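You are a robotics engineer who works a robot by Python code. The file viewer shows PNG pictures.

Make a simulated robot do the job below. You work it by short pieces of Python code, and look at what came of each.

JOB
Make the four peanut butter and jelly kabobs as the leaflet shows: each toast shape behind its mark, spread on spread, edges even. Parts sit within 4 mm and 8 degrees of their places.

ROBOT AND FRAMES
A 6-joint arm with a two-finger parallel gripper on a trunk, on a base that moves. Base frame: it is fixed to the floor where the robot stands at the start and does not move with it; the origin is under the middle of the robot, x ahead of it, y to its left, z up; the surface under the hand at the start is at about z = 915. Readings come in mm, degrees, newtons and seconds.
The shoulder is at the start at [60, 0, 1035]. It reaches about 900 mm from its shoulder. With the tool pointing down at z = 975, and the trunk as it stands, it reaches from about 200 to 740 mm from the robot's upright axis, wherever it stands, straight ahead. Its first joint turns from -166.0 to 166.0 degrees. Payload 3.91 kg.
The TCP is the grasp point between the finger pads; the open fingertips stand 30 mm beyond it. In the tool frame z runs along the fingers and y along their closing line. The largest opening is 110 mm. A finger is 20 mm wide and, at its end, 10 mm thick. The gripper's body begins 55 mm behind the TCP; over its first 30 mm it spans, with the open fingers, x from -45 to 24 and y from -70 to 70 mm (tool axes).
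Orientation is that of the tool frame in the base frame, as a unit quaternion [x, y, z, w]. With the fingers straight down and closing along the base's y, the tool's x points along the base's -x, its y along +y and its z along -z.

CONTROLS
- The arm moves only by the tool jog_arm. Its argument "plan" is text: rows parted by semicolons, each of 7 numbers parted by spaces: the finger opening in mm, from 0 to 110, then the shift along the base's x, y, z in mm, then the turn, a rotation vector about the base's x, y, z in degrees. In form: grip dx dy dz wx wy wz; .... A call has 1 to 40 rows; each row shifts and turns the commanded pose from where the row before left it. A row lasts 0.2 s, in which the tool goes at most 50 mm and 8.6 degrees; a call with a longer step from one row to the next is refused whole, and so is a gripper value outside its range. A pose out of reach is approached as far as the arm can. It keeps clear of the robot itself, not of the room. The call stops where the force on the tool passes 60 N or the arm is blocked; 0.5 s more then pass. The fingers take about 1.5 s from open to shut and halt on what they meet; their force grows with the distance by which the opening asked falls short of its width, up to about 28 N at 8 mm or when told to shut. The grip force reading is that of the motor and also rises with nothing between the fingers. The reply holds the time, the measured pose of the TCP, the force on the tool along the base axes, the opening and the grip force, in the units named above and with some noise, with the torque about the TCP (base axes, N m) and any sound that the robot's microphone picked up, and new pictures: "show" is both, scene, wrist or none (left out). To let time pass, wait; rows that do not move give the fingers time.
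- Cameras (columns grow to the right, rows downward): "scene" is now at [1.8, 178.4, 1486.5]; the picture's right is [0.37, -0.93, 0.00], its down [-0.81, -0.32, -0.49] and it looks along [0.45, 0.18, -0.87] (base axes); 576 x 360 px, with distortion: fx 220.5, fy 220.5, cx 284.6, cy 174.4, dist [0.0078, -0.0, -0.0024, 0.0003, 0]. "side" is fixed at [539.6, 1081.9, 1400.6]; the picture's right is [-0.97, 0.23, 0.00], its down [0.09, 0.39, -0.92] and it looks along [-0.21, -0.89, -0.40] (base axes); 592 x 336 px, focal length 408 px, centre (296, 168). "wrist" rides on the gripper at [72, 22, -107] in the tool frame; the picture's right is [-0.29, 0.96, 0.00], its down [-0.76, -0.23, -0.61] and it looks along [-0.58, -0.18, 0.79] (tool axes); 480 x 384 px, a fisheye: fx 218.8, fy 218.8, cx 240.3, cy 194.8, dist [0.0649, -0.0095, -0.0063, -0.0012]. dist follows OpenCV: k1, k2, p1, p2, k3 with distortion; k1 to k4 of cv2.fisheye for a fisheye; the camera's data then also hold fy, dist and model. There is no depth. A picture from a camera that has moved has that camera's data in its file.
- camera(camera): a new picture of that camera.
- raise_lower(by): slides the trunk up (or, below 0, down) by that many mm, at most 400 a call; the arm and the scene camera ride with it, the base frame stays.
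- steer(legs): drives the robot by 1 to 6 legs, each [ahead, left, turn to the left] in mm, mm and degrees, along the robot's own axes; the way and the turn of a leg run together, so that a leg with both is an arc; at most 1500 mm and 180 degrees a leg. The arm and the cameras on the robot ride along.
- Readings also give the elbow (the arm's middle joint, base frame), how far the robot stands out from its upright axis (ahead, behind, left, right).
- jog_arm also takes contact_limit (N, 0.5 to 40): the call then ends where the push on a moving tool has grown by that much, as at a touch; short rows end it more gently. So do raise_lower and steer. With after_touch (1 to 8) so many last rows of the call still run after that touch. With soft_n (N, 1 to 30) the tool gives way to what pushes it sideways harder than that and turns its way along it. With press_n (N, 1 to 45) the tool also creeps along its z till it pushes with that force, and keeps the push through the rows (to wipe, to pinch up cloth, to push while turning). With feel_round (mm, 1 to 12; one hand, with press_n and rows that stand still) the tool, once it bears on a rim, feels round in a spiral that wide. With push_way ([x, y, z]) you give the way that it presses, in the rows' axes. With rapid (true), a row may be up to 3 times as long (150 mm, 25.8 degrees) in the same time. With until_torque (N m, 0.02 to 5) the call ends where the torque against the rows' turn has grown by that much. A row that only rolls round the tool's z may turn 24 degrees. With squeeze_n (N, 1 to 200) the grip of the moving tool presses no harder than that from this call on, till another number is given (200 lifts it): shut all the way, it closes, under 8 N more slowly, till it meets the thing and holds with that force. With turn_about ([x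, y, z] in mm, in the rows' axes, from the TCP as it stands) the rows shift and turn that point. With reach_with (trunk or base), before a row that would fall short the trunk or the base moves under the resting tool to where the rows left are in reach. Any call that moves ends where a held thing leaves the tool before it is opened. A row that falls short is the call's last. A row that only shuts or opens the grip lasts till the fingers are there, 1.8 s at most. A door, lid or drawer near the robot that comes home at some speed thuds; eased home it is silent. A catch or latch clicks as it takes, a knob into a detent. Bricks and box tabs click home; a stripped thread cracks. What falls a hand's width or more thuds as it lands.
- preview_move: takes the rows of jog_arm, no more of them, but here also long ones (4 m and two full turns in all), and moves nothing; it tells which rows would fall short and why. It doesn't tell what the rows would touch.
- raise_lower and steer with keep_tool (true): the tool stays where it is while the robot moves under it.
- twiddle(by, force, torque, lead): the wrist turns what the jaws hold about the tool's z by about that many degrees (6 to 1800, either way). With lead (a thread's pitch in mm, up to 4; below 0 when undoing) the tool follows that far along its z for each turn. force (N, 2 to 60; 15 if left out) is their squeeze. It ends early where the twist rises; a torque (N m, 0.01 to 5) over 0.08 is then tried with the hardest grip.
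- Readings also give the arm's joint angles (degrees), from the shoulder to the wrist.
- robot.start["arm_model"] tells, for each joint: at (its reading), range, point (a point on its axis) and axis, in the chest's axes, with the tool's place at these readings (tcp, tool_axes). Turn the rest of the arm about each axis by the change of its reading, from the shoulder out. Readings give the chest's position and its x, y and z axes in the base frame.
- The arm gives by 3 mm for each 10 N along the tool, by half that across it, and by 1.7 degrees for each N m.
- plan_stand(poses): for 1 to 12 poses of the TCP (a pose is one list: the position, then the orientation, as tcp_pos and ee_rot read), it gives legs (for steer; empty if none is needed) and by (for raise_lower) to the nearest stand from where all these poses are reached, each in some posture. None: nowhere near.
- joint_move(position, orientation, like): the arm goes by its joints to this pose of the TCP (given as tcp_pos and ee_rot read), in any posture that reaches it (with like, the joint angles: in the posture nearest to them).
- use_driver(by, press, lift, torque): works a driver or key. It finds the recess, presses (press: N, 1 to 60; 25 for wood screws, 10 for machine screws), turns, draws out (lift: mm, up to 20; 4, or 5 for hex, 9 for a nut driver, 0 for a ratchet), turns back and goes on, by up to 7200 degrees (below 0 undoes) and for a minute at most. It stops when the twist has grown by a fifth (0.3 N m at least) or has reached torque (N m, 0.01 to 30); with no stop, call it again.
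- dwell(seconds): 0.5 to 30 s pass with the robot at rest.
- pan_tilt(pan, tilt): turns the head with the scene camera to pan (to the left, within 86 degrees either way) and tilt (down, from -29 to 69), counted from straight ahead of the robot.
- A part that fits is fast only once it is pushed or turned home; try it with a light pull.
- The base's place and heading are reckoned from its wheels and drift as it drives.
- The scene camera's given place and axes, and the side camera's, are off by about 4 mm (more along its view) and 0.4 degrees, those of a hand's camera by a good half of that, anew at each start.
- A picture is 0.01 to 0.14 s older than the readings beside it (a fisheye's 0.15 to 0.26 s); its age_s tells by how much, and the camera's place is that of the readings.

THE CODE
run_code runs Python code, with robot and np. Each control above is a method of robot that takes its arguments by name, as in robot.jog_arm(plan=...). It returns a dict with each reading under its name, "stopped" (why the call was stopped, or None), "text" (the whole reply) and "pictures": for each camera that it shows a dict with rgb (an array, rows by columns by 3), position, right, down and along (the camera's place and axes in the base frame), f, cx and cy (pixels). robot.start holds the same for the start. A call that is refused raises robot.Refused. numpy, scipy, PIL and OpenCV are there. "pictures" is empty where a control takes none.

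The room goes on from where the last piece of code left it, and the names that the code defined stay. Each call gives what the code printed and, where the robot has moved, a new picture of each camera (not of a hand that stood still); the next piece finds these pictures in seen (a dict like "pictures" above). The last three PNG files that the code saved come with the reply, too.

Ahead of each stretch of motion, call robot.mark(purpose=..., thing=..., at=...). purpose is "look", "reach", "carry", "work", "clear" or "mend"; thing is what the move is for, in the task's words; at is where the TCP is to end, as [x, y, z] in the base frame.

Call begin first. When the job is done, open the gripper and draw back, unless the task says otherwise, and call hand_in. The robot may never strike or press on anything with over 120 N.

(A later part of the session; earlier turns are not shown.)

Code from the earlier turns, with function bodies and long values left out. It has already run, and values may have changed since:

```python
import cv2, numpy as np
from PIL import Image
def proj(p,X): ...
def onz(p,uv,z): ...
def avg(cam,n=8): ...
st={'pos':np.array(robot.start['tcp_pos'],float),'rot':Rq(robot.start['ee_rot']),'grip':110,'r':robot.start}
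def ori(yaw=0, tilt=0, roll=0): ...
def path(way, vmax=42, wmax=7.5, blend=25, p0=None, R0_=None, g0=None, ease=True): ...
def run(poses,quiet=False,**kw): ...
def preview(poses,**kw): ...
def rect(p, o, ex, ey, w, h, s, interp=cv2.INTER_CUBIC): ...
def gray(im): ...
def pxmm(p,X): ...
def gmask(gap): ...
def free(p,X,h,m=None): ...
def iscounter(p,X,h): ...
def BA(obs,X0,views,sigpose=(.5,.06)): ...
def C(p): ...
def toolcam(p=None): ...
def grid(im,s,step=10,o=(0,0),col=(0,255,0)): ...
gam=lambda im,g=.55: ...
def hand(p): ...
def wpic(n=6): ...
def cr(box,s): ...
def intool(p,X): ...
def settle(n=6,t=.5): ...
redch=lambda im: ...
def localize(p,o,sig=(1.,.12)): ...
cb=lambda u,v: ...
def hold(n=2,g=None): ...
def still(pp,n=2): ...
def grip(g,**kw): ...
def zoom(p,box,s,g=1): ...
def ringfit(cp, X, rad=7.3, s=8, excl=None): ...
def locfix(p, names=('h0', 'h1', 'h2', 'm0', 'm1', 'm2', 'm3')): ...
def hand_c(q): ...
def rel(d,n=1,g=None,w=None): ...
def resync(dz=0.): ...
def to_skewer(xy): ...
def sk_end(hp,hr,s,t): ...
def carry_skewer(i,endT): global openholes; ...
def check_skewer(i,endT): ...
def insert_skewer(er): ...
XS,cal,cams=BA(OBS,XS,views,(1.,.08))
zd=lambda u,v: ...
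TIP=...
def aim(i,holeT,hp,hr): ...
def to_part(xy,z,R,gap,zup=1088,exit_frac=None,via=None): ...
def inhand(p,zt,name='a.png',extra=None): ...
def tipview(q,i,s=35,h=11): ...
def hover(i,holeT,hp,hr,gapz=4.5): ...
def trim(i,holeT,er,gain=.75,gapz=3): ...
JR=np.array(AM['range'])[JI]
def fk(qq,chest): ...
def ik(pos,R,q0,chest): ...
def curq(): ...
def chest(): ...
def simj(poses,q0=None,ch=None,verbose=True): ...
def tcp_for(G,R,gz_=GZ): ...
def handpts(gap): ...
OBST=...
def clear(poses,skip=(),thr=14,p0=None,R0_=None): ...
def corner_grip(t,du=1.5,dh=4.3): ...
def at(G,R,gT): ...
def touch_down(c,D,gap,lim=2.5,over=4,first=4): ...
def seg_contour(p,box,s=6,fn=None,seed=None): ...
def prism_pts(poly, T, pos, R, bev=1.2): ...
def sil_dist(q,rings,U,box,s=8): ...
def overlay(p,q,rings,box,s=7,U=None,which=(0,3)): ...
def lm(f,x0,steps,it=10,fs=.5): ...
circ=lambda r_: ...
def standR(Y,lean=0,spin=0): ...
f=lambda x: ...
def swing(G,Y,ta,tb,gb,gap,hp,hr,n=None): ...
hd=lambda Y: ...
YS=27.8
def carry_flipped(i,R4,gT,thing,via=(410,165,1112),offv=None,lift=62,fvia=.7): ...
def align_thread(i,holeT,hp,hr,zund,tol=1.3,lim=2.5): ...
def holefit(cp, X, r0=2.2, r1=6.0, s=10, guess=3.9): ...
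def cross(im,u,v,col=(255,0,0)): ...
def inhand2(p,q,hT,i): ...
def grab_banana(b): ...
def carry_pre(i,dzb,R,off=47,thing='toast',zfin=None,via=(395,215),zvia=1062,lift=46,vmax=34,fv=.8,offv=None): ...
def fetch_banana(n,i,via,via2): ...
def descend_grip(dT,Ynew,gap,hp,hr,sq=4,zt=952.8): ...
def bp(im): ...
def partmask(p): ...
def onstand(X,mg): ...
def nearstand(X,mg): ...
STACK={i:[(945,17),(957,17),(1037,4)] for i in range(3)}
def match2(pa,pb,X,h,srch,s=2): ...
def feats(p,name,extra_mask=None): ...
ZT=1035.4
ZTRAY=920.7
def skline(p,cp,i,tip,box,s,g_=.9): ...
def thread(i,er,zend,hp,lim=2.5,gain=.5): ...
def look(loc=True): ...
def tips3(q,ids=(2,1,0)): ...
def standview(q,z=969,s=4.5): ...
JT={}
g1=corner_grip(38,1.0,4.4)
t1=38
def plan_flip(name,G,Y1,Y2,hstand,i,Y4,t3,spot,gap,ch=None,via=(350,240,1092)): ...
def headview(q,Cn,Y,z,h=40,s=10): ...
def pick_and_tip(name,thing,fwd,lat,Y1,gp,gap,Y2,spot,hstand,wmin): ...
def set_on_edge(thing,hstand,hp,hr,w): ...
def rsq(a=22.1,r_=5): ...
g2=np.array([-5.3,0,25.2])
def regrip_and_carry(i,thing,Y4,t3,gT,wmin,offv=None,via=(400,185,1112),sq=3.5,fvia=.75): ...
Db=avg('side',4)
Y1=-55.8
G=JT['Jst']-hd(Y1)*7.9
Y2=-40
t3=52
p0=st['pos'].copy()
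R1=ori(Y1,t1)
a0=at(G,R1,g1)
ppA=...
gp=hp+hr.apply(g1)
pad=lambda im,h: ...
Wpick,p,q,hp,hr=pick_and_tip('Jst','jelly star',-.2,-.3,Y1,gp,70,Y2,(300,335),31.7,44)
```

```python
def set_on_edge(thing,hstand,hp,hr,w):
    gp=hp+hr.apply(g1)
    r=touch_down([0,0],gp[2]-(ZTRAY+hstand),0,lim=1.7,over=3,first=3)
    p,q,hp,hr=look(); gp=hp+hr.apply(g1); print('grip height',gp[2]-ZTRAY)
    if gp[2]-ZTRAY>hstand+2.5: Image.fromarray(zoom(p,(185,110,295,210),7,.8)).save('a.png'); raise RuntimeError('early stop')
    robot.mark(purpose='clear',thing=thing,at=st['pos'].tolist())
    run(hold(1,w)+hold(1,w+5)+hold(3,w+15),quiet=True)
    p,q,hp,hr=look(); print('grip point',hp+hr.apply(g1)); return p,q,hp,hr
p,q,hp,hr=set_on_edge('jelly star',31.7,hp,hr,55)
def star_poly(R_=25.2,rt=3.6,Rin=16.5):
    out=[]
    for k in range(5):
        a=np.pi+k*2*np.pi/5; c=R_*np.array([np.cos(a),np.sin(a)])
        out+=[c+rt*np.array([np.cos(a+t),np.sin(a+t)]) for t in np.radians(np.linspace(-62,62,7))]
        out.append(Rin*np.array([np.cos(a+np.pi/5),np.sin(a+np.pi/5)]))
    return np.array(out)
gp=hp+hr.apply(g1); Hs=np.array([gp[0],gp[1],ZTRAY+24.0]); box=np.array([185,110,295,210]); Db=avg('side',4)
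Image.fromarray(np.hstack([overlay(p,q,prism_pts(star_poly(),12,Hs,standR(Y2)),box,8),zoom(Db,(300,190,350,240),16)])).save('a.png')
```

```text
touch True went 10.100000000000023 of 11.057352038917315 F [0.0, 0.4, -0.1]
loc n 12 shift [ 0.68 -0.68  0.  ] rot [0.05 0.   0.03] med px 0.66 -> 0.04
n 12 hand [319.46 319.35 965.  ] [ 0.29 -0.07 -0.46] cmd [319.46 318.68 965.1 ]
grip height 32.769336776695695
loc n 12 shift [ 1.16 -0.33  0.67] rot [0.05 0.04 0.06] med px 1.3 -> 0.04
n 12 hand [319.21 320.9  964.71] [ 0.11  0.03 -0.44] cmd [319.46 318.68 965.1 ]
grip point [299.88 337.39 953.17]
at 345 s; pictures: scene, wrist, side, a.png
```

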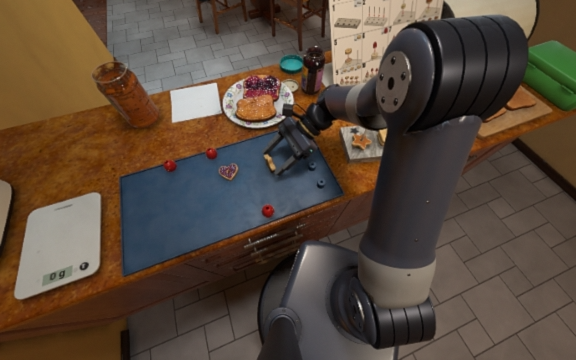

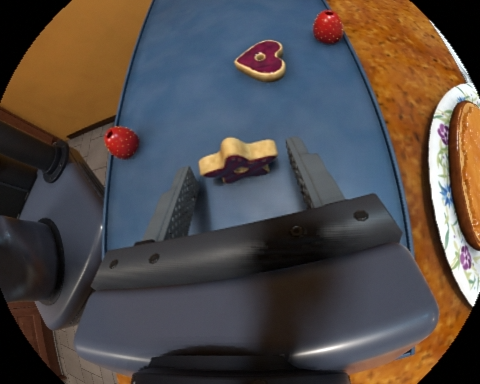

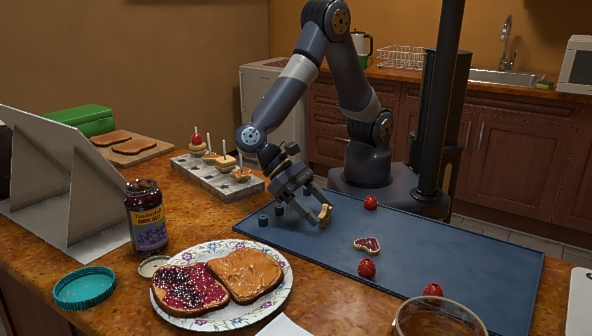

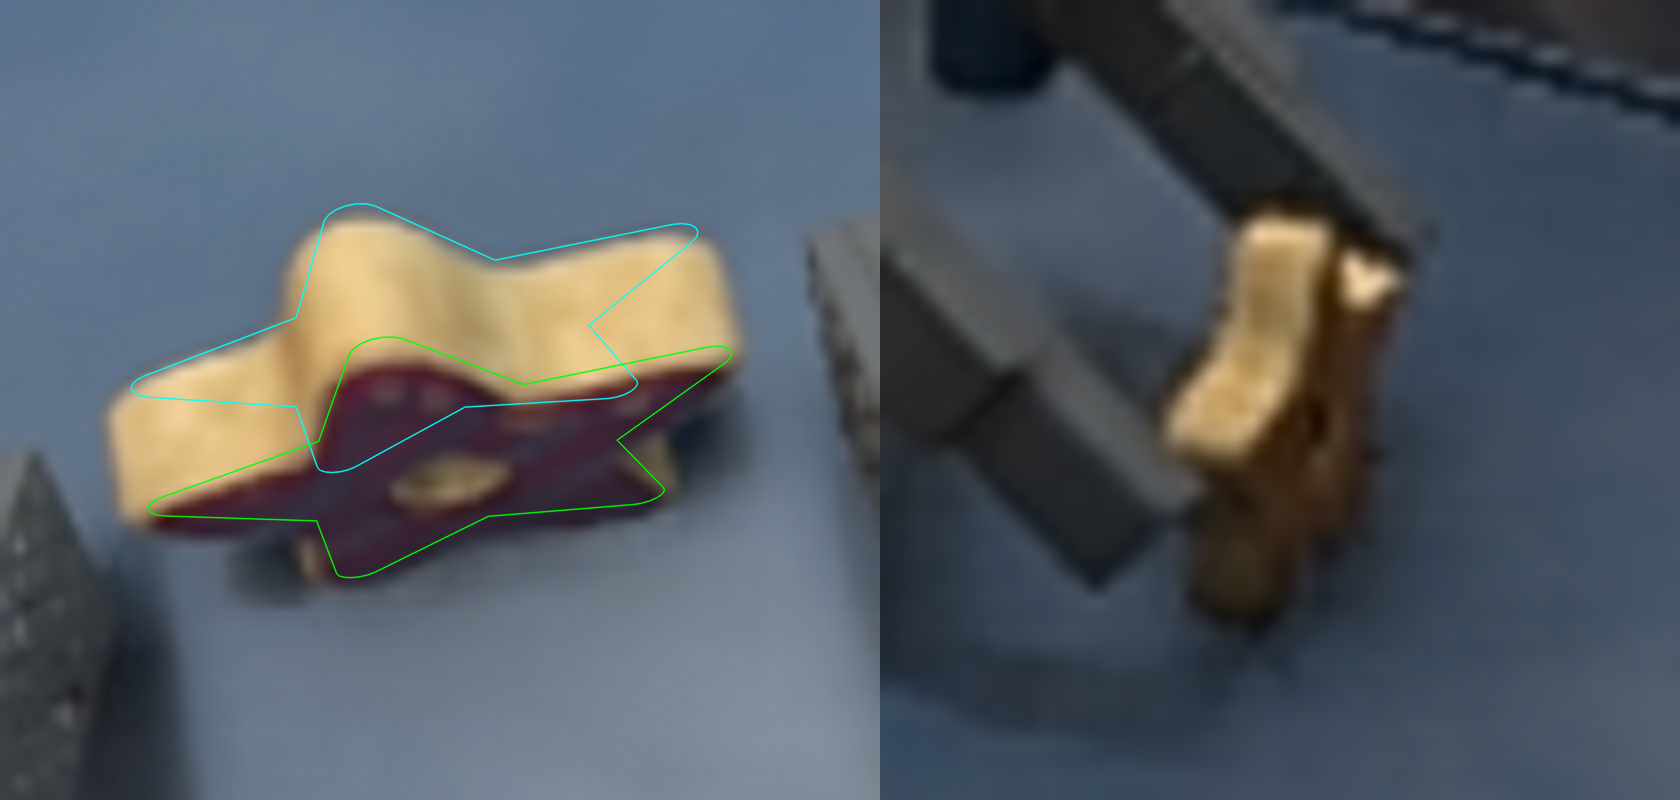

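```python
hole=onz(q,[cr((185,110),8)(450,482)],ZTRAY+24)[0]; Hs=hole-hd(Y2)*6; Gs=Hs+[0,0,8]; print(hole,Gs)
ppC=swing(Gs,Y2,t1-90,t3,g2,72,hp,hr); simj(ppC); clear(ppC)
robot.mark(purpose='reach',thing='jelly star',at=ppC[-1][0].tolist())
run(still(ppC,3)); p,q,hp,hr=look(); print('toast in tool',hr.inv().apply(Gs-hp),'want',g2)
def faceview(q,Hc,Y,h=40,s=10): return cross(grid(gam(rect(q,np.array(Hc)-hd(Y)*6+hd(Y+90)*h+[0,0,h],-hd(Y+90),[0,0,-1],2*h,2*h,s),.7),s,5),h*s,h*s)
Db=avg('side',4)
Image.fromarray(np.hstack([faceview(q,Hs,Y2),zoom(Db,(300,190,350,240),16)])).save('a.png')
```

```text
[305.41 331.96 944.7 ] [300.81 335.82 952.7 ]
 end [-78.  42.  87. -45.  84. 136.] min [-78.  26.  87. -45.  61.  46.] max [-29.  42.  94.  49.  84. 136.] maxstep [4. 3. 1. 9. 5. 9.] 
 clear {'tray_body': (29.3,)}
t 349.0 pos [281.6, 351.8, 963.9] F [-0.4, 0.3, 0.5] T [0.0, 0.01, 0.03] gap 72.1 gf 0.1 stop None J [-77.8, 42.1, 0.0, 86.9, -44.5, 84.1, 136.4]
  | mean force: [-0.4, -0.29, 0.13]
  | joints allow a turn about the tool's z of: [30.0, -300.0]
  err [-1.62  2.23 -0.33] [-0.02  0.02  0.05]
n 0 hand [282.46 351.16 963.45] [ 0.02 -0.03  0.05] cmd [283.22 349.57 964.23]
toast in tool [-6.25  0.02 25.47] want [-5.3  0.  25.2]
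at 349 s; pictures: scene, wrist, side, a.png
```

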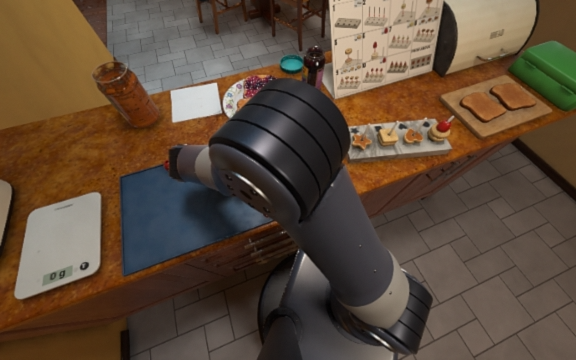

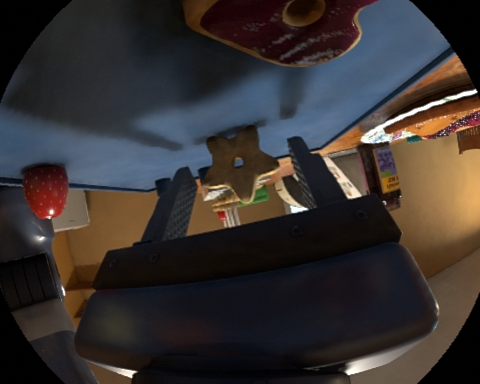

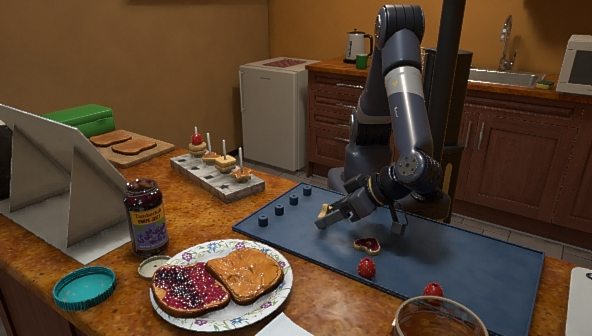

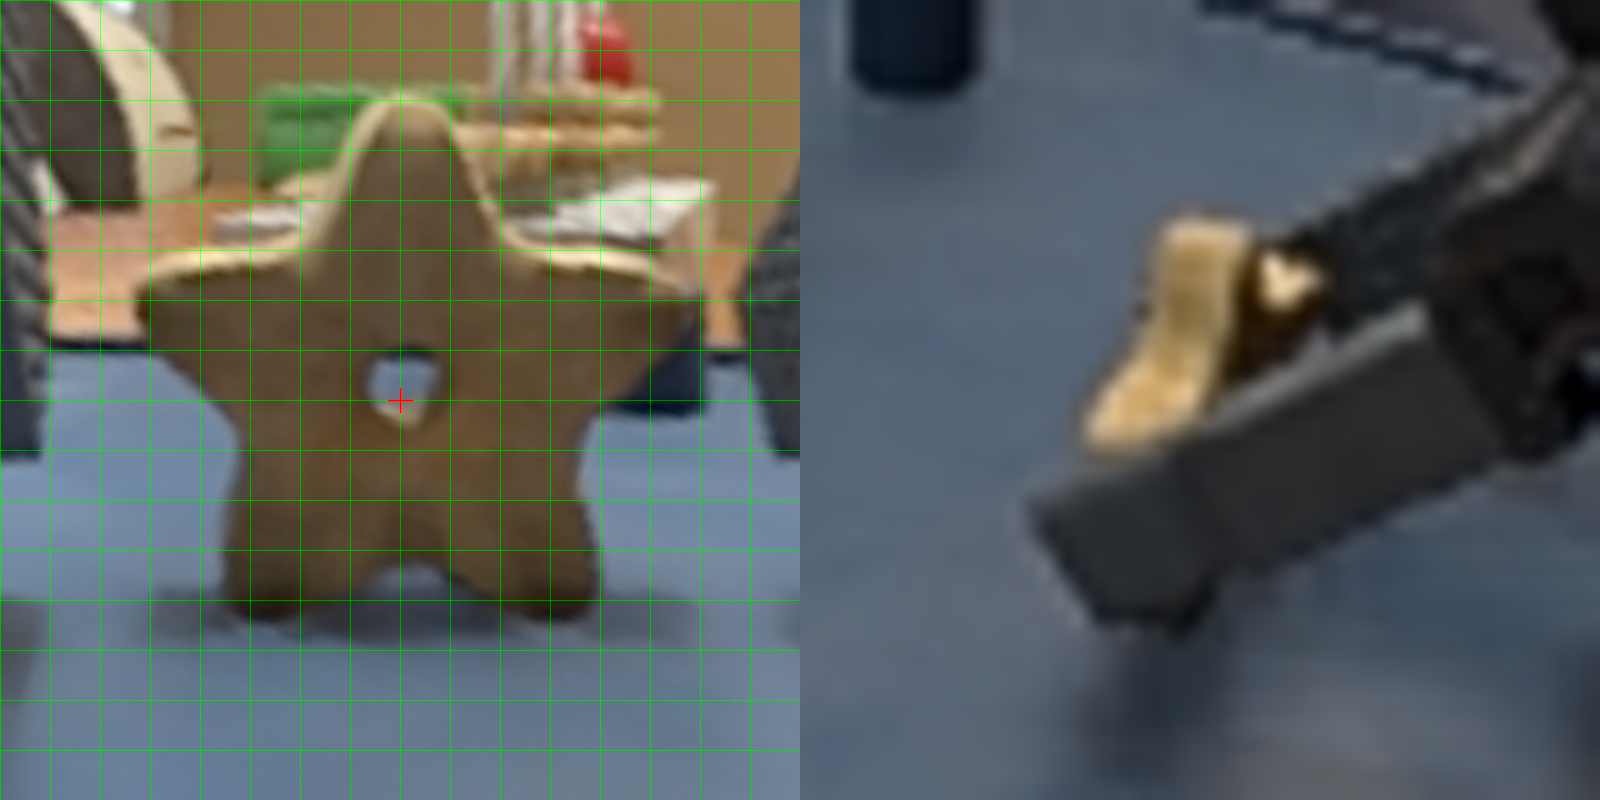

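```python
p,q,hp,hr=look()
print(Hs,Gs,Y2, hr.inv().apply(Gs-hp))
Image.fromarray(np.hstack([faceview(q,Hs,Y2),cv2.resize(zoom(p,(170,100,310,240),6,.8),(800,800))])).save('a.png')
```

```text
n 0 hand [282.46 351.16 963.45] [ 0.02 -0.03  0.05] cmd [283.22 349.57 964.23]
[300.81 335.82 944.7 ] [300.81 335.82 952.7 ] -40 [-6.25  0.02 25.47]
at 349 s; pictures: a.png
```

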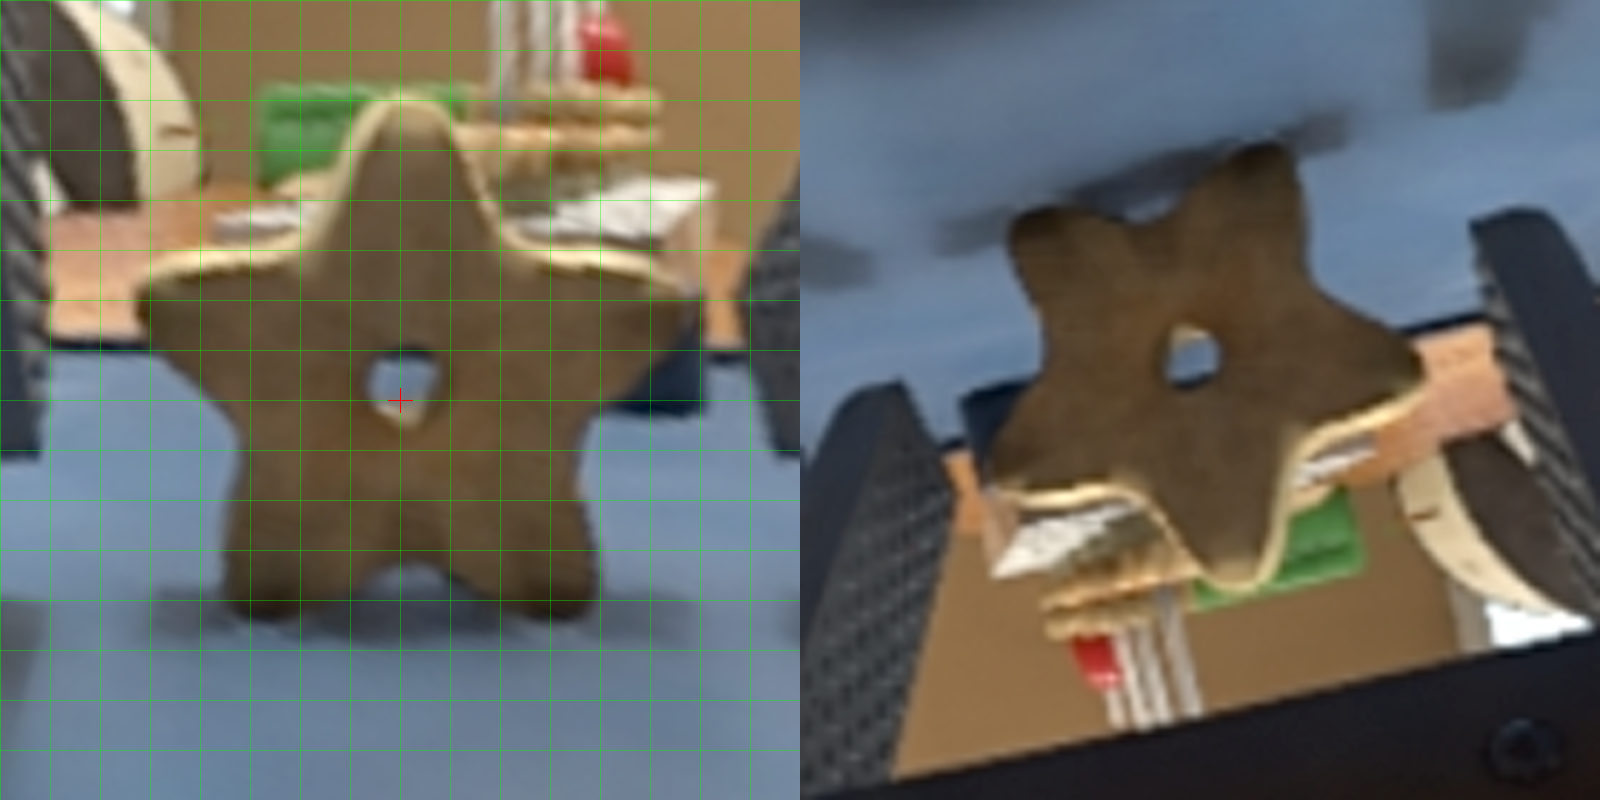

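```python
robot.mark(purpose='reach',thing='jelly star',at=(st['pos']+hd(Y2)*1+[0,0,1.5]).tolist())
run(rel(hd(Y2)*1+[0,0,1.5]-hd(Y2+90)*.5,1,g=65),quiet=True)
gT=np.array([1.0,-0.3,29.8])
p,q,hp,hr,G=regrip_and_carry(0,'jelly star',YS-180,52,gT,wmin=44)
print(st['r']['finger_gap'],st['r']['joint angles'])
```

```text
t 351.9 pos [282.0, 349.9, 964.6] F [0.4, 0.1, 1.4] T [0.0, -0.03, 0.02] gap 51.2 gf 2.0 stop None J [-77.7, 41.7, 0.0, 87.2, -44.5, 84.1, 136.1]
  | mean force: [0.16, 0.3, 0.49]
  | joints allow a turn about the tool's z of: [30.0, -300.0]
  err [-1.66  1.36 -1.13] [0.03 0.   0.2 ]
 end [-11.  -5. 118.  20.  32. 149.] min [-78.  -8.  85. -45.  32. 131.] max [-11.  42. 118.  20.  89. 165.] maxstep [5. 3. 4. 8. 4. 7.] 
 clear {'tray_body': (32.0,)}
every row is in reach
t 358.0 pos [402.1, 103.3, 1073.9] F [-0.8, 0.0, 0.6] T [0.01, -0.02, 0.0] gap 51.2 gf 1.3 stop None J [-11.3, -5.4, 0.0, 118.4, 18.9, 31.3, 150.3]
  | mean force: [0.18, 0.01, -0.16]
  | joints allow a turn about the tool's z of: [20.0, -320.0]
  err [-2.72  1.04 -0.97] [-0.43 -0.47  0.04]
loc n 63 shift [-1.17 -2.08  1.06] rot [ 0.1  -0.01  0.04] med px 1.25 -> 0.05
n 63 hand [ 403.26  102.04 1075.22] [-0.37 -0.54 -0.09] cmd [ 404.82  102.26 1074.87]
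toast [ 420.28  111.05 1052.45]
51.2 [-11.3, -5.4, 0.0, 118.4, 18.9, 31.3, 150.3]
at 358 s; pictures: scene, wrist, side, a.png
```

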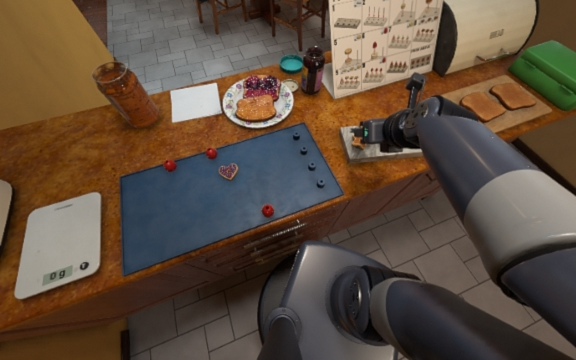

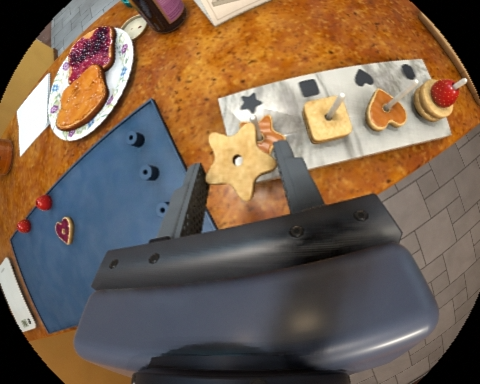

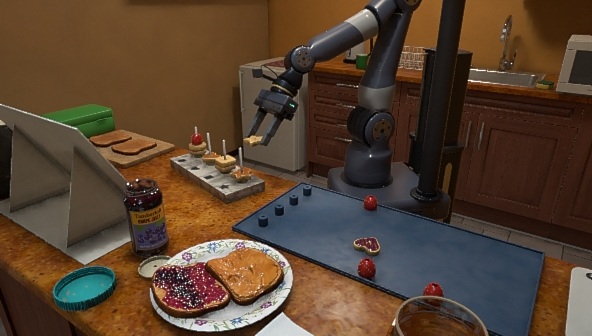

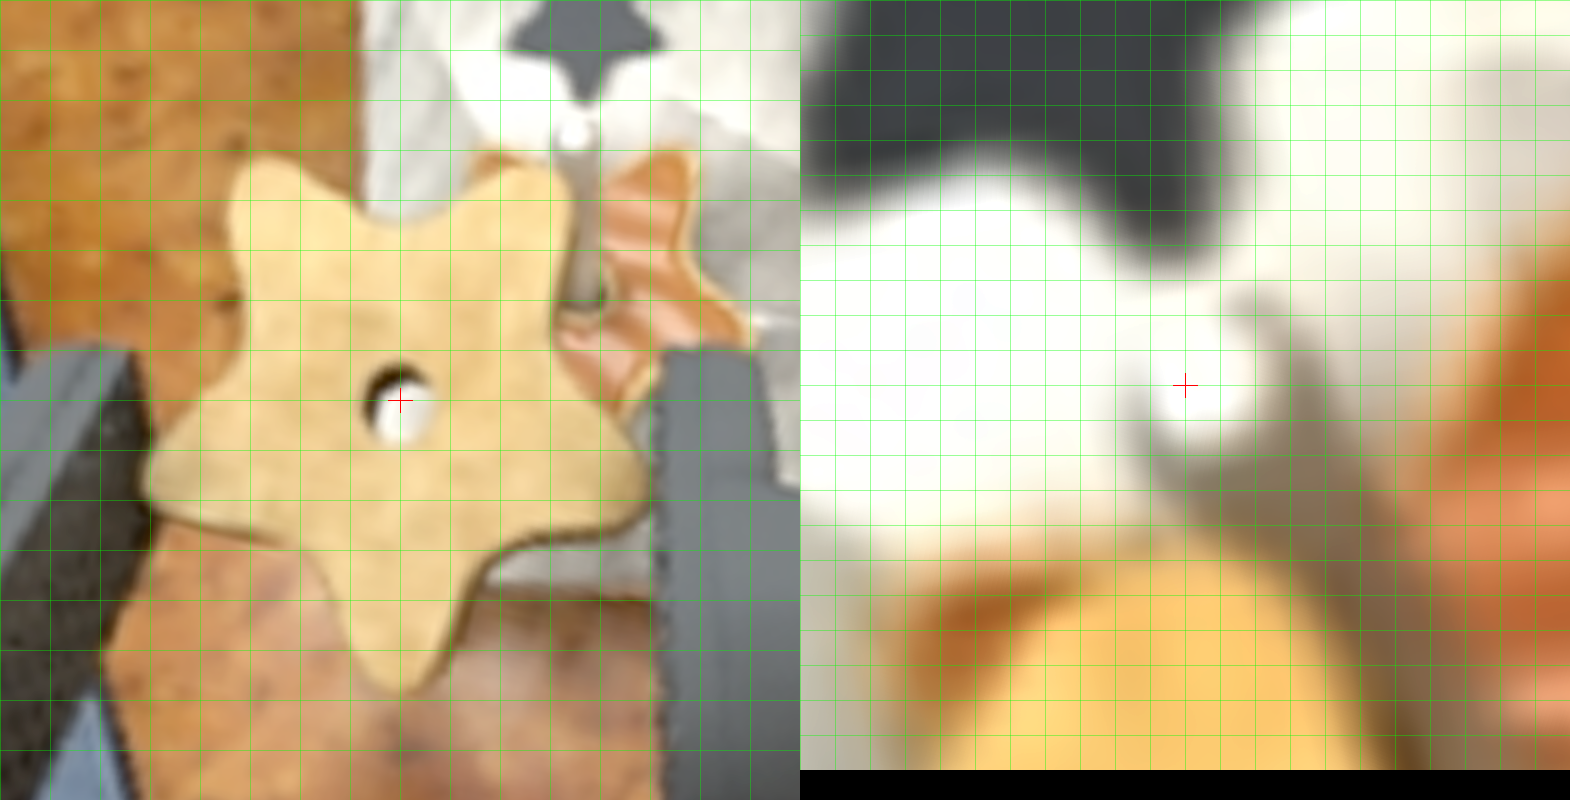

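```python
sp=avg('side',6)
Image.fromarray(zoom(sp,(230,115,290,165),18,.8)).save('a.png')
```

```text
at 358 s; pictures: a.png
```

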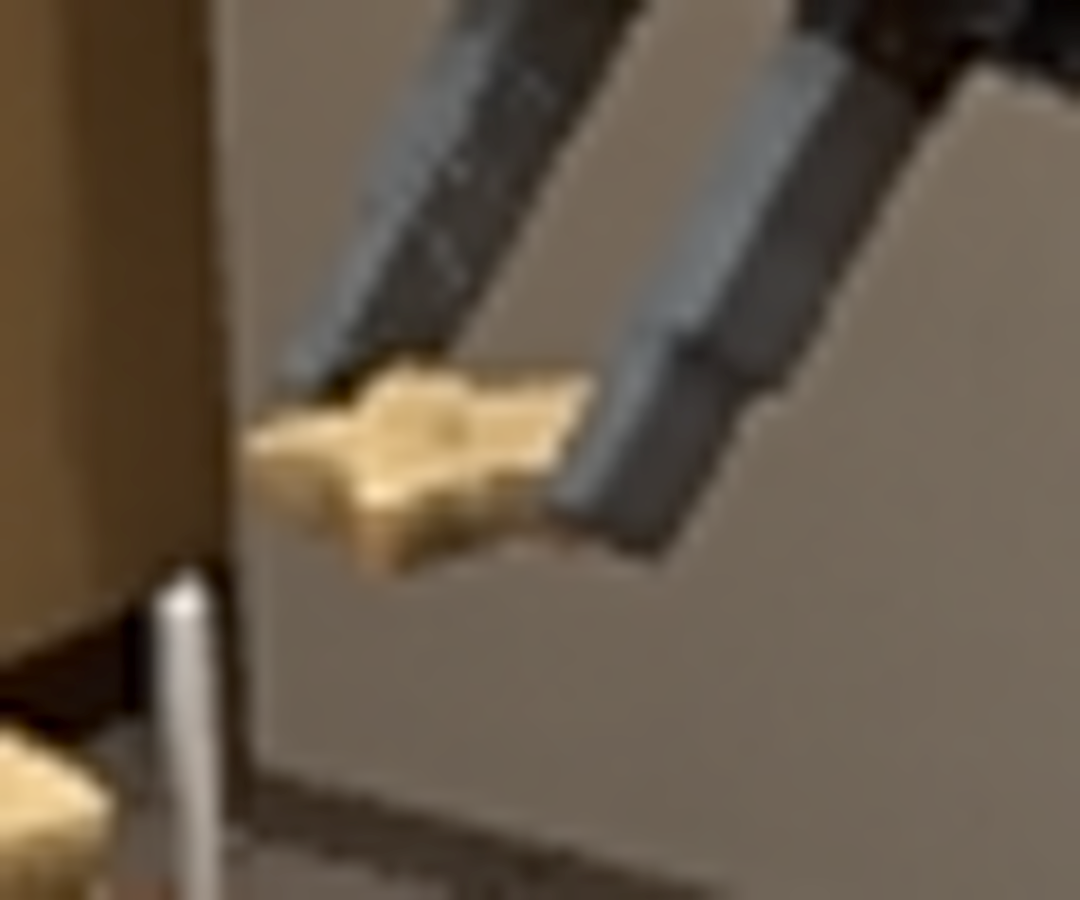

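```python
px=np.array([(240,165),(275,158),(360,212),(400,222),(450,205),(510,163),(555,168),(572,210),(555,320),(575,375),(640,450),(648,495),(610,526),(520,540),(478,580),(440,670),(402,690),(365,670),(325,575),(285,542),(180,522),(145,495),(152,450),(225,380),(244,320),(228,210)],float)
Wd=np.array([[*(G+hd(YS)*(400-v)/10+hd(YS+90)*(400-u)/10)[:2],G[2]+6] for u,v in px])
box=(230,115,290,165); s=18
im=zoom(sp,box,s,.8).copy()
qs=C(sp) if 'C' in globals() else sp
for dz,col in((0,(0,255,0)),(-12,(0,255,255))):
    uv=proj(qs,Wd+[0,0,dz]); cv2.polylines(im,[np.round(((uv-box[:2]+.5)*s-.5)).astype(np.int32)],True,col,1,cv2.LINE_AA)
u=proj(qs,np.array([TIP[0]]))[0]; cv2.circle(im,tuple(((u-box[:2]+.5)*s-.5).round().astype(int)),4,(255,0,0),-1)
Image.fromarray(im).save('a.png')
```

```text
at 358 s; pictures: a.png
```

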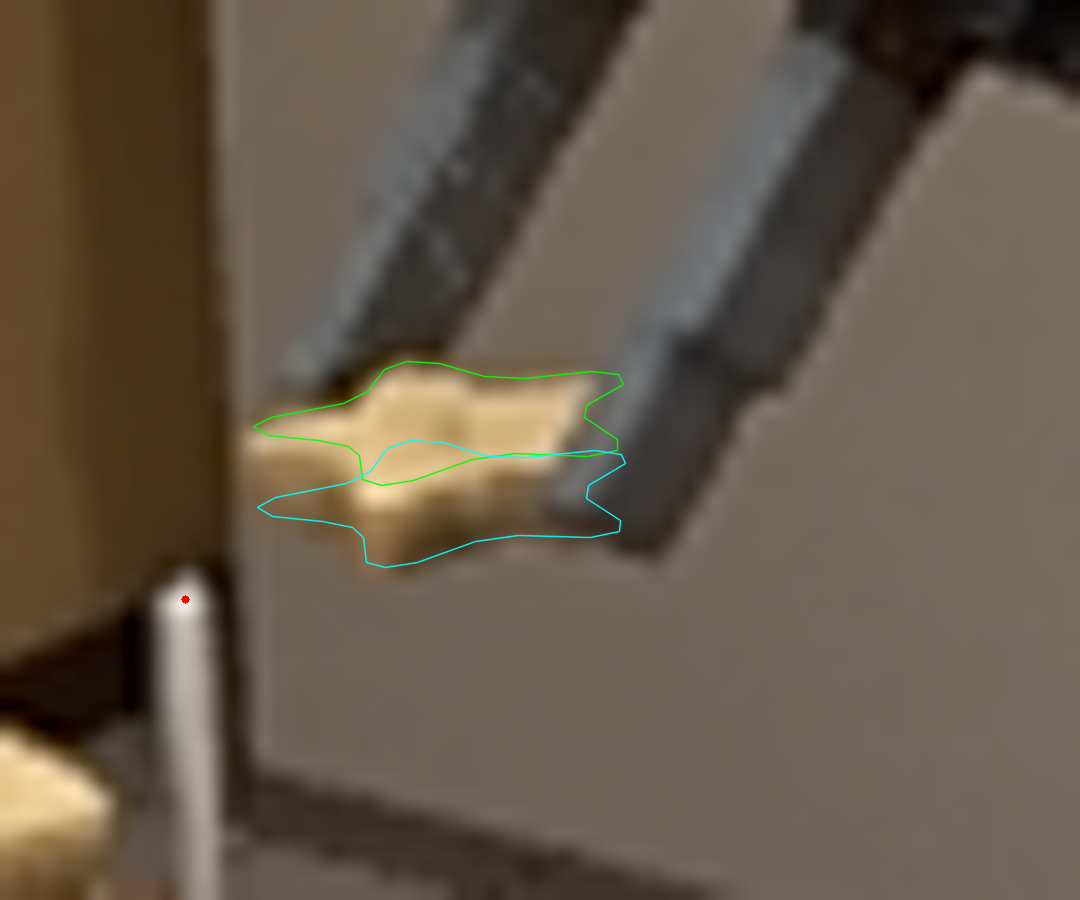

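```python
TIP[0]=np.array([459.4,112.8,ZT])
holeT=hr.inv().apply(G-hd(YS)*.35+hd(YS+90)*.15-[0,0,7]-hp); print(holeT)
p,q,hp,hr,ok=align_thread(0,holeT,hp,hr,968.3,tol=1.4)
print(ok)
u=hp+hr.apply(holeT)
sp=avg('side',4)
Image.fromarray(np.hstack([cross(headview(q,u,YS,u[2]+12),400,400),cv2.resize(zoom(sp,(215,140,275,200),14,.8),(800,800))])).save('a.png')
```

```text
[-3.61 -0.52 35.07]
tip - hole [ 39.5    1.78 -10.05]
loc n 62 shift [-0.44 -1.45  1.55] rot [ 0.04 -0.06 -0.07] med px 0.75 -> 0.06
n 62 hand [ 443.95  105.29 1069.09] [-0.4  -0.52 -0.09] cmd [ 444.32  104.03 1069.32]
tip - hole [-1.18 -1.45 -3.92]
loc n 63 shift [-0.81 -0.45  0.52] rot [ 0.05  0.02 -0.03] med px 0.3 -> 0.05
n 63 hand [ 443.36  104.46 1067.67] [-0.37 -0.56 -0.1 ] cmd [ 443.62  103.16 1068.4 ]
tip - hole [-0.6  -0.64 -2.51]
t 364.8 pos [441.1, 105.0, 1000.5] F [-0.1, -0.1, -0.2] T [0.0, 0.0, 0.01] gap 51.2 gf 1.4 stop stopped in row 18: the force on the tool changed by as much as was asked; the commanded pose now lies on the row's line, as far along as the tool got J [-9.8, 9.9, 0.0, 119.8, 38.9, 17.0, 127.8]
  | joints allow a turn about the tool's z of: [40.0, -300.0]
  | stopped in row 18: the force on the tool changed by as much as was asked; the commanded pose now lies on the row's line, as far along as the tool got
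  err [0. 0. 0.] [0. 0. 0.]
loc n 44 shift [-0.94 -0.32  0.22] rot [ 0.07 -0.04 -0.01] med px 0.34 -> 0.05
n 44 hand [ 443.81  103.6  1000.58] [-0.36 -0.51 -0.09] cmd [ 443.31  102.84 1000.5 ]
underside at [460.43 112.59 970.8 ] wanted z 968.3
True
at 365 s; pictures: scene, wrist, side, a.png
```

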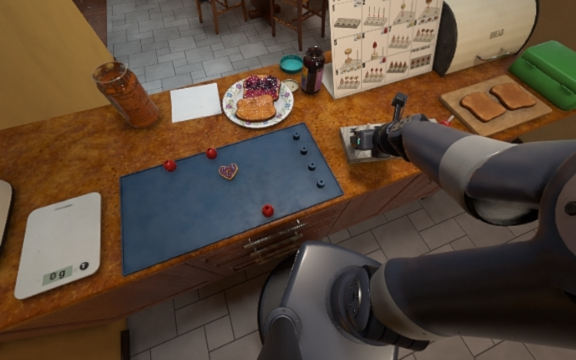

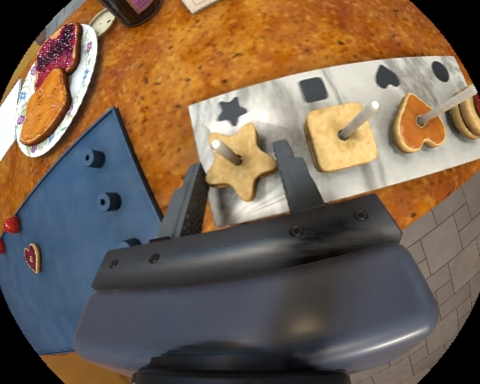

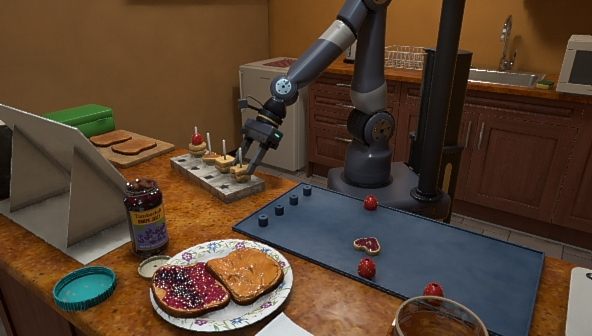

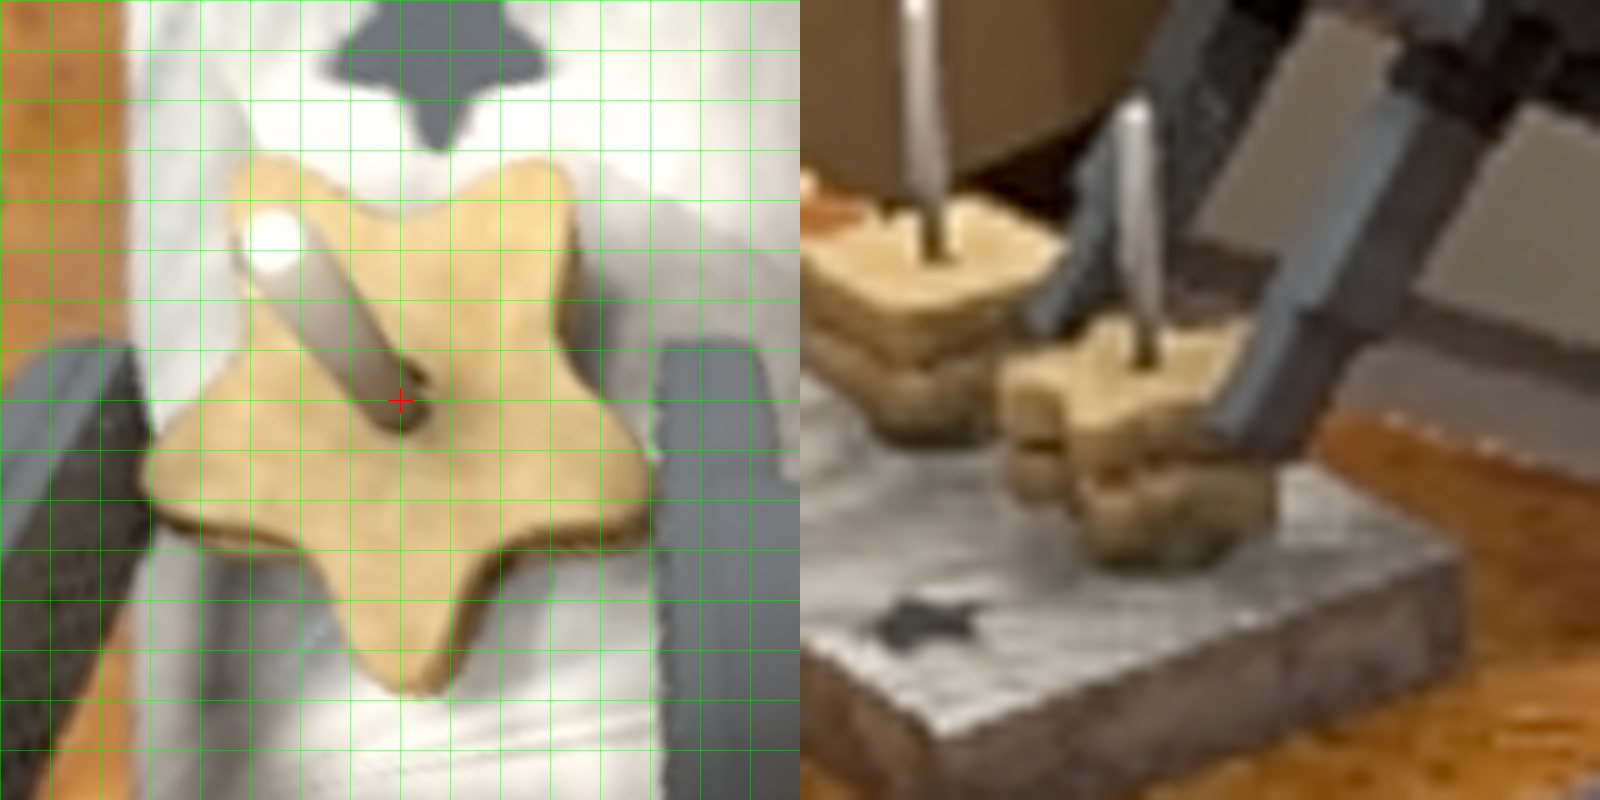

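```python
robot.mark(purpose='clear',thing='jelly star',at=(st['pos']+[0,0,101]).tolist())
run(rel([0,0,.8],1,g=54.5),quiet=True); run(hold(1,60)+hold(3,65))
p,q,hp,hr=look()
OBST['st0']=(OBST['st0'][0],28,982); STACK[0]=[(945,17),(957,31),(982,31),(1037,6)]
sp=avg('side',4)
Image.fromarray(np.hstack([cross(headview(q,XS['h0'],YS,981.5),400,400),cv2.resize(zoom(sp,(215,140,275,200),14,.8),(800,800))])).save('a.png')
print(g1,g2,JT['Jhe'])
```

```text
t 366.8 pos [440.9, 104.2, 999.9] F [-1.3, -0.2, -0.5] T [0.01, 0.01, -0.02] gap 65.0 gf 0.0 stop None J [-9.4, 9.8, 0.0, 119.7, 39.5, 17.6, 127.2]
  | mean force: [-0.28, -0.17, -0.18]
  | joints allow a turn about the tool's z of: [40.0, -300.0]
  err [-2.41  1.36 -1.4 ] [ 0.04 -0.24 -0.02]
loc n 43 shift [-0.04 -0.53  0.56] rot [ 0.03 -0.02 -0.1 ] med px 0.37 -> 0.06
n 43 hand [ 443.52  103.21 1001.06] [ 0.   -0.34 -0.06] cmd [ 443.31  102.84 1001.3 ]
[ 6.5   0.   27.15] [-5.3  0.  25.2] [240.1 439.7 932.6]
at 367 s; pictures: scene, wrist, side, a.png
```

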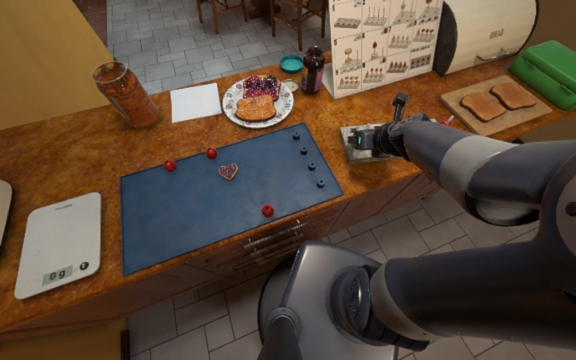

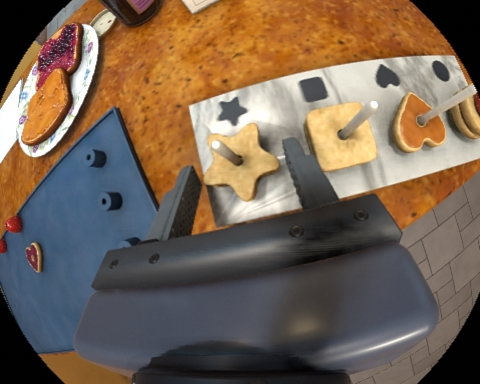

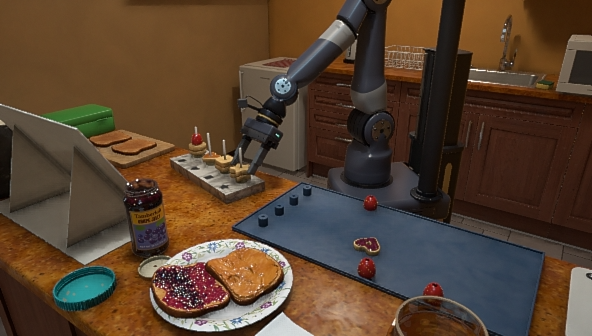

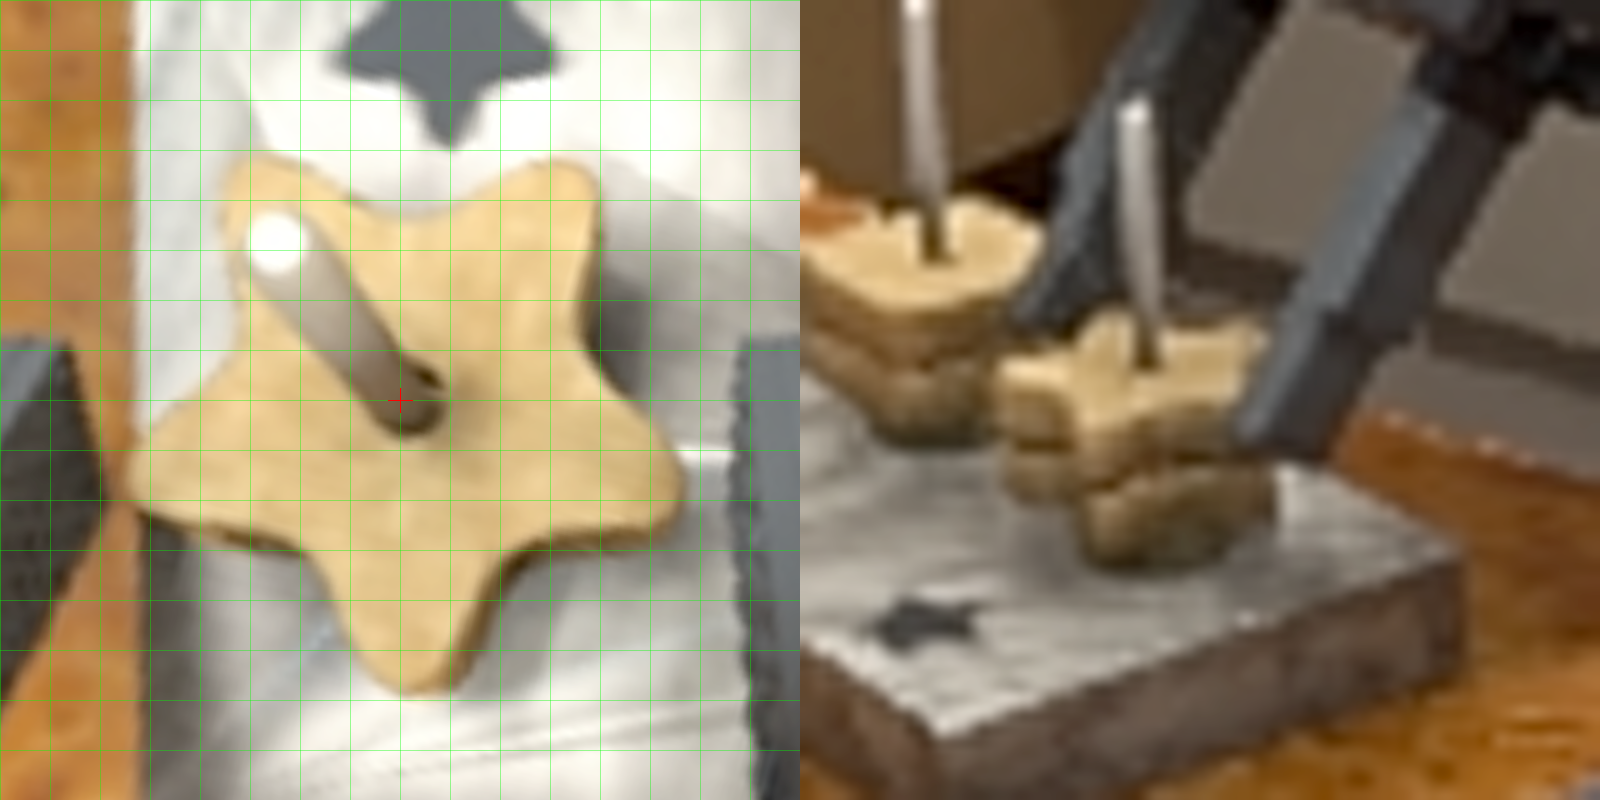

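```python
print(JR)
def gpt(t,fwd,up):
    # point given forward/up from the lowest finger corner (10,30) at tilt t, in tool axes
    s_,c_=np.sin(np.radians(t)),np.cos(np.radians(t))
    return np.array([10-fwd*c_-up*s_,0,30+fwd*s_-up*c_])
g1_old,g2_old=g1.copy(),g2.copy()
sav=st['pos'].copy()
ch0=chest(); print(ch0)
```

```text
[[-164.  164.]
 [ -84.  118.]
 [   2.  152.]
 [-164.  164.]
 [-115.  115.]
 [-172.  172.]]
[   0.     0.  1034.9]
at 367 s; pictures: none, as the robot has not moved
```

```python
Hh=np.array([240.1,439.7,ZTRAY+4.4]); Gh=Hh+hd(39)*10
for t1_,d in((38,5.5),(44,3.8)):
  for Y2_ in (10,-15):
    t1=t1_; g1=gpt(t1,d,4.4); g2=gpt(52,5.5,10.5)
    print('== t1',t1,'Y2',Y2_,g1,g2)
    st['pos']=sav+[0,0,100]
    try: plan_flip('Jhe',Gh,39,Y2_,12,2,YS,52,(300,335),68,ch=ch0+[0,0,100],via=(350,260,1100))
    finally: st['pos']=sav.copy()
```

```text
== t1 38 Y2 10 [ 2.96  0.   29.92] [-1.66  0.   27.87]
 end [-78.  41. 108. -90.  23. 483.] min [-78.   8. 107. -90.  14. 127.] max [ -9.  41. 121.  41.  24. 483.] maxstep [ 3.  4.  2. 10.  1. 17.] OUT
 clear {'tray_body': (61.0,)}
 end [-41.  66.  63.  24.  98. 384.] min [-78.  33.  63. -90.  23. 383.] max [-41.  66. 108.  24. 101. 483.] maxstep [ 3.  5.  4. 26.  8. 25.] OUT
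 clear {'plate': (5.6, 'body'), 'tray_body': (25.7,), 'tray_finger': (1.7,)}
 end [-79.  47. 117. -98.  48. 520.] min [-79.  37.  63. -98.  27. 384.] max [-41.  66. 117.  24.  98. 520.] maxstep [ 4.  5.  5. 21.  8. 23.] OUT
 clear {'plate': (9.2, 'body'), 'tray_body': (13.6,), 'tray_finger': (1.5,)}
 end [ -4.  63.  52. -15. 101. 338.] min [-79.  19.  51. -98.  32. 337.] max [ -4.  63. 119.  -1. 108. 520.] maxstep [ 7.  7.  8. 19. 10. 26.] OUT
 clear {'st3': (9.4, 'finger'), 'tray_body': (18.8,), 'tray_finger': (6.7,)}
== t1 38 Y2 -15 [ 2.96  0.   29.92] [-1.66  0.   27.87]
 end [-78.  41. 108. -90.  23. 483.] min [-78.   8. 107. -90.  14. 127.] max [ -9.  41. 121.  41.  24. 483.] maxstep [ 3.  4.  2. 10.  1. 17.] OUT
 clear {'tray_body': (61.0,)}
 end [-34.  60.  76.  37.  84. 391.] min [-78.  32.  76. -90.  22. 388.] max [-34.  60. 108.  37.  88. 483.] maxstep [ 4.  5.  2. 23.  6. 20.] OUT
 clear {'plate': (0.0, 'body'), 'sock1': (7.4, 'body'), 'tray_body': (25.7,), 'tray_finger': (1.7,)}
 end [-81.  51. 102. -66.  59. 508.] min [-81.  39.  76. -66.  39. 391.] max [-34.  60. 103.  37.  84. 508.] maxstep [ 4.  4.  4. 12.  7. 14.] OUT
 clear {'plate': (0.0, 'body'), 'sock1': (10.5, 'body'), 'tray_body': (13.6,), 'tray_finger': (1.5,)}
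 end [ -4.  63.  52. -15. 101. 338.] min [-81.  22.  51. -66.  49. 337.] max [ -4.  63. 108.  -3. 108. 508.] maxstep [ 6.  6.  8. 10.  8. 17.] OUT
 clear {'st3': (9.4, 'finger'), 'tray_body': (18.7,), 'tray_finger': (6.6,)}
== t1 44 Y2 10 [ 4.21  0.   29.47] [-1.66  0.   27.87]
 end [ -80.   43.  110. -107.   28.  501.] min [ -80.    8.  110. -107.   11.  127.] max [ -9.  43. 122.  41.  28. 501.] maxstep [ 4.  5.  2. 14.  2. 24.] OUT
 clear {'tray_body': (46.3,)}
 end [-42.  63.  67.  22.  92. 384.] min [ -80.   32.   67. -107.   22.  384.] max [-42.  63. 110.  22.  95. 501.] maxstep [ 3.  6.  4. 25.  8. 25.] OUT
 clear {'plate': (11.5, 'body'), 'tray_body': (34.6,), 'tray_finger': (1.4,)}
 end [-79.  47. 117. -98.  48. 520.] min [-79.  37.  67. -98.  27. 384.] max [-42.  63. 117.  22.  92. 520.] maxstep [ 4.  4.  5. 19.  8. 22.] OUT
 clear {'plate': (13.8, 'body'), 'tray_body': (13.6,), 'tray_finger': (1.5,)}
 end [ -4.  63.  52. -15. 101. 338.] min [-79.  19.  51. -98.  32. 337.] max [ -4.  63. 119.  -1. 108. 520.] maxstep [ 7.  7.  8. 19. 10. 26.] OUT
 clear {'st3': (9.4, 'finger'), 'tray_body': (18.8,), 'tray_finger': (6.7,)}
== t1 44 Y2 -15 [ 4.21  0.   29.47] [-1.66  0.   27.87]
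 end [ -80.   43.  110. -107.   28.  501.] min [ -80.    8.  110. -107.   11.  127.] max [ -9.  43. 122.  41.  28. 501.] maxstep [ 4.  5.  2. 14.  2. 24.] OUT
 clear {'tray_body': (46.3,)}
 end [-36.  57.  79.  35.  79. 393.] min [ -80.   32.   79. -107.   21.  391.] max [-36.  57. 110.  35.  83. 501.] maxstep [ 4.  6.  3. 22.  6. 20.] OUT
 clear {'plate': (5.3, 'body'), 'tray_body': (34.6,), 'tray_finger': (1.4,)}
 end [-81.  51. 102. -66.  59. 508.] min [-81.  39.  79. -66.  39. 393.] max [-36.  57. 103.  35.  79. 508.] maxstep [ 4.  4.  3. 12.  6. 13.] OUT
 clear {'plate': (8.2, 'body'), 'tray_body': (13.6,), 'tray_finger': (1.5,)}
 end [ -4.  63.  52. -15. 101. 338.] min [-81.  22.  51. -66.  49. 337.] max [ -4.  63. 108.  -3. 108. 508.] maxstep [ 6.  6.  8. 10.  8. 17.] OUT
 clear {'st3': (9.4, 'finger'), 'tray_body': (18.7,), 'tray_finger': (6.6,)}
at 367 s; pictures: none, as the robot has not moved
```

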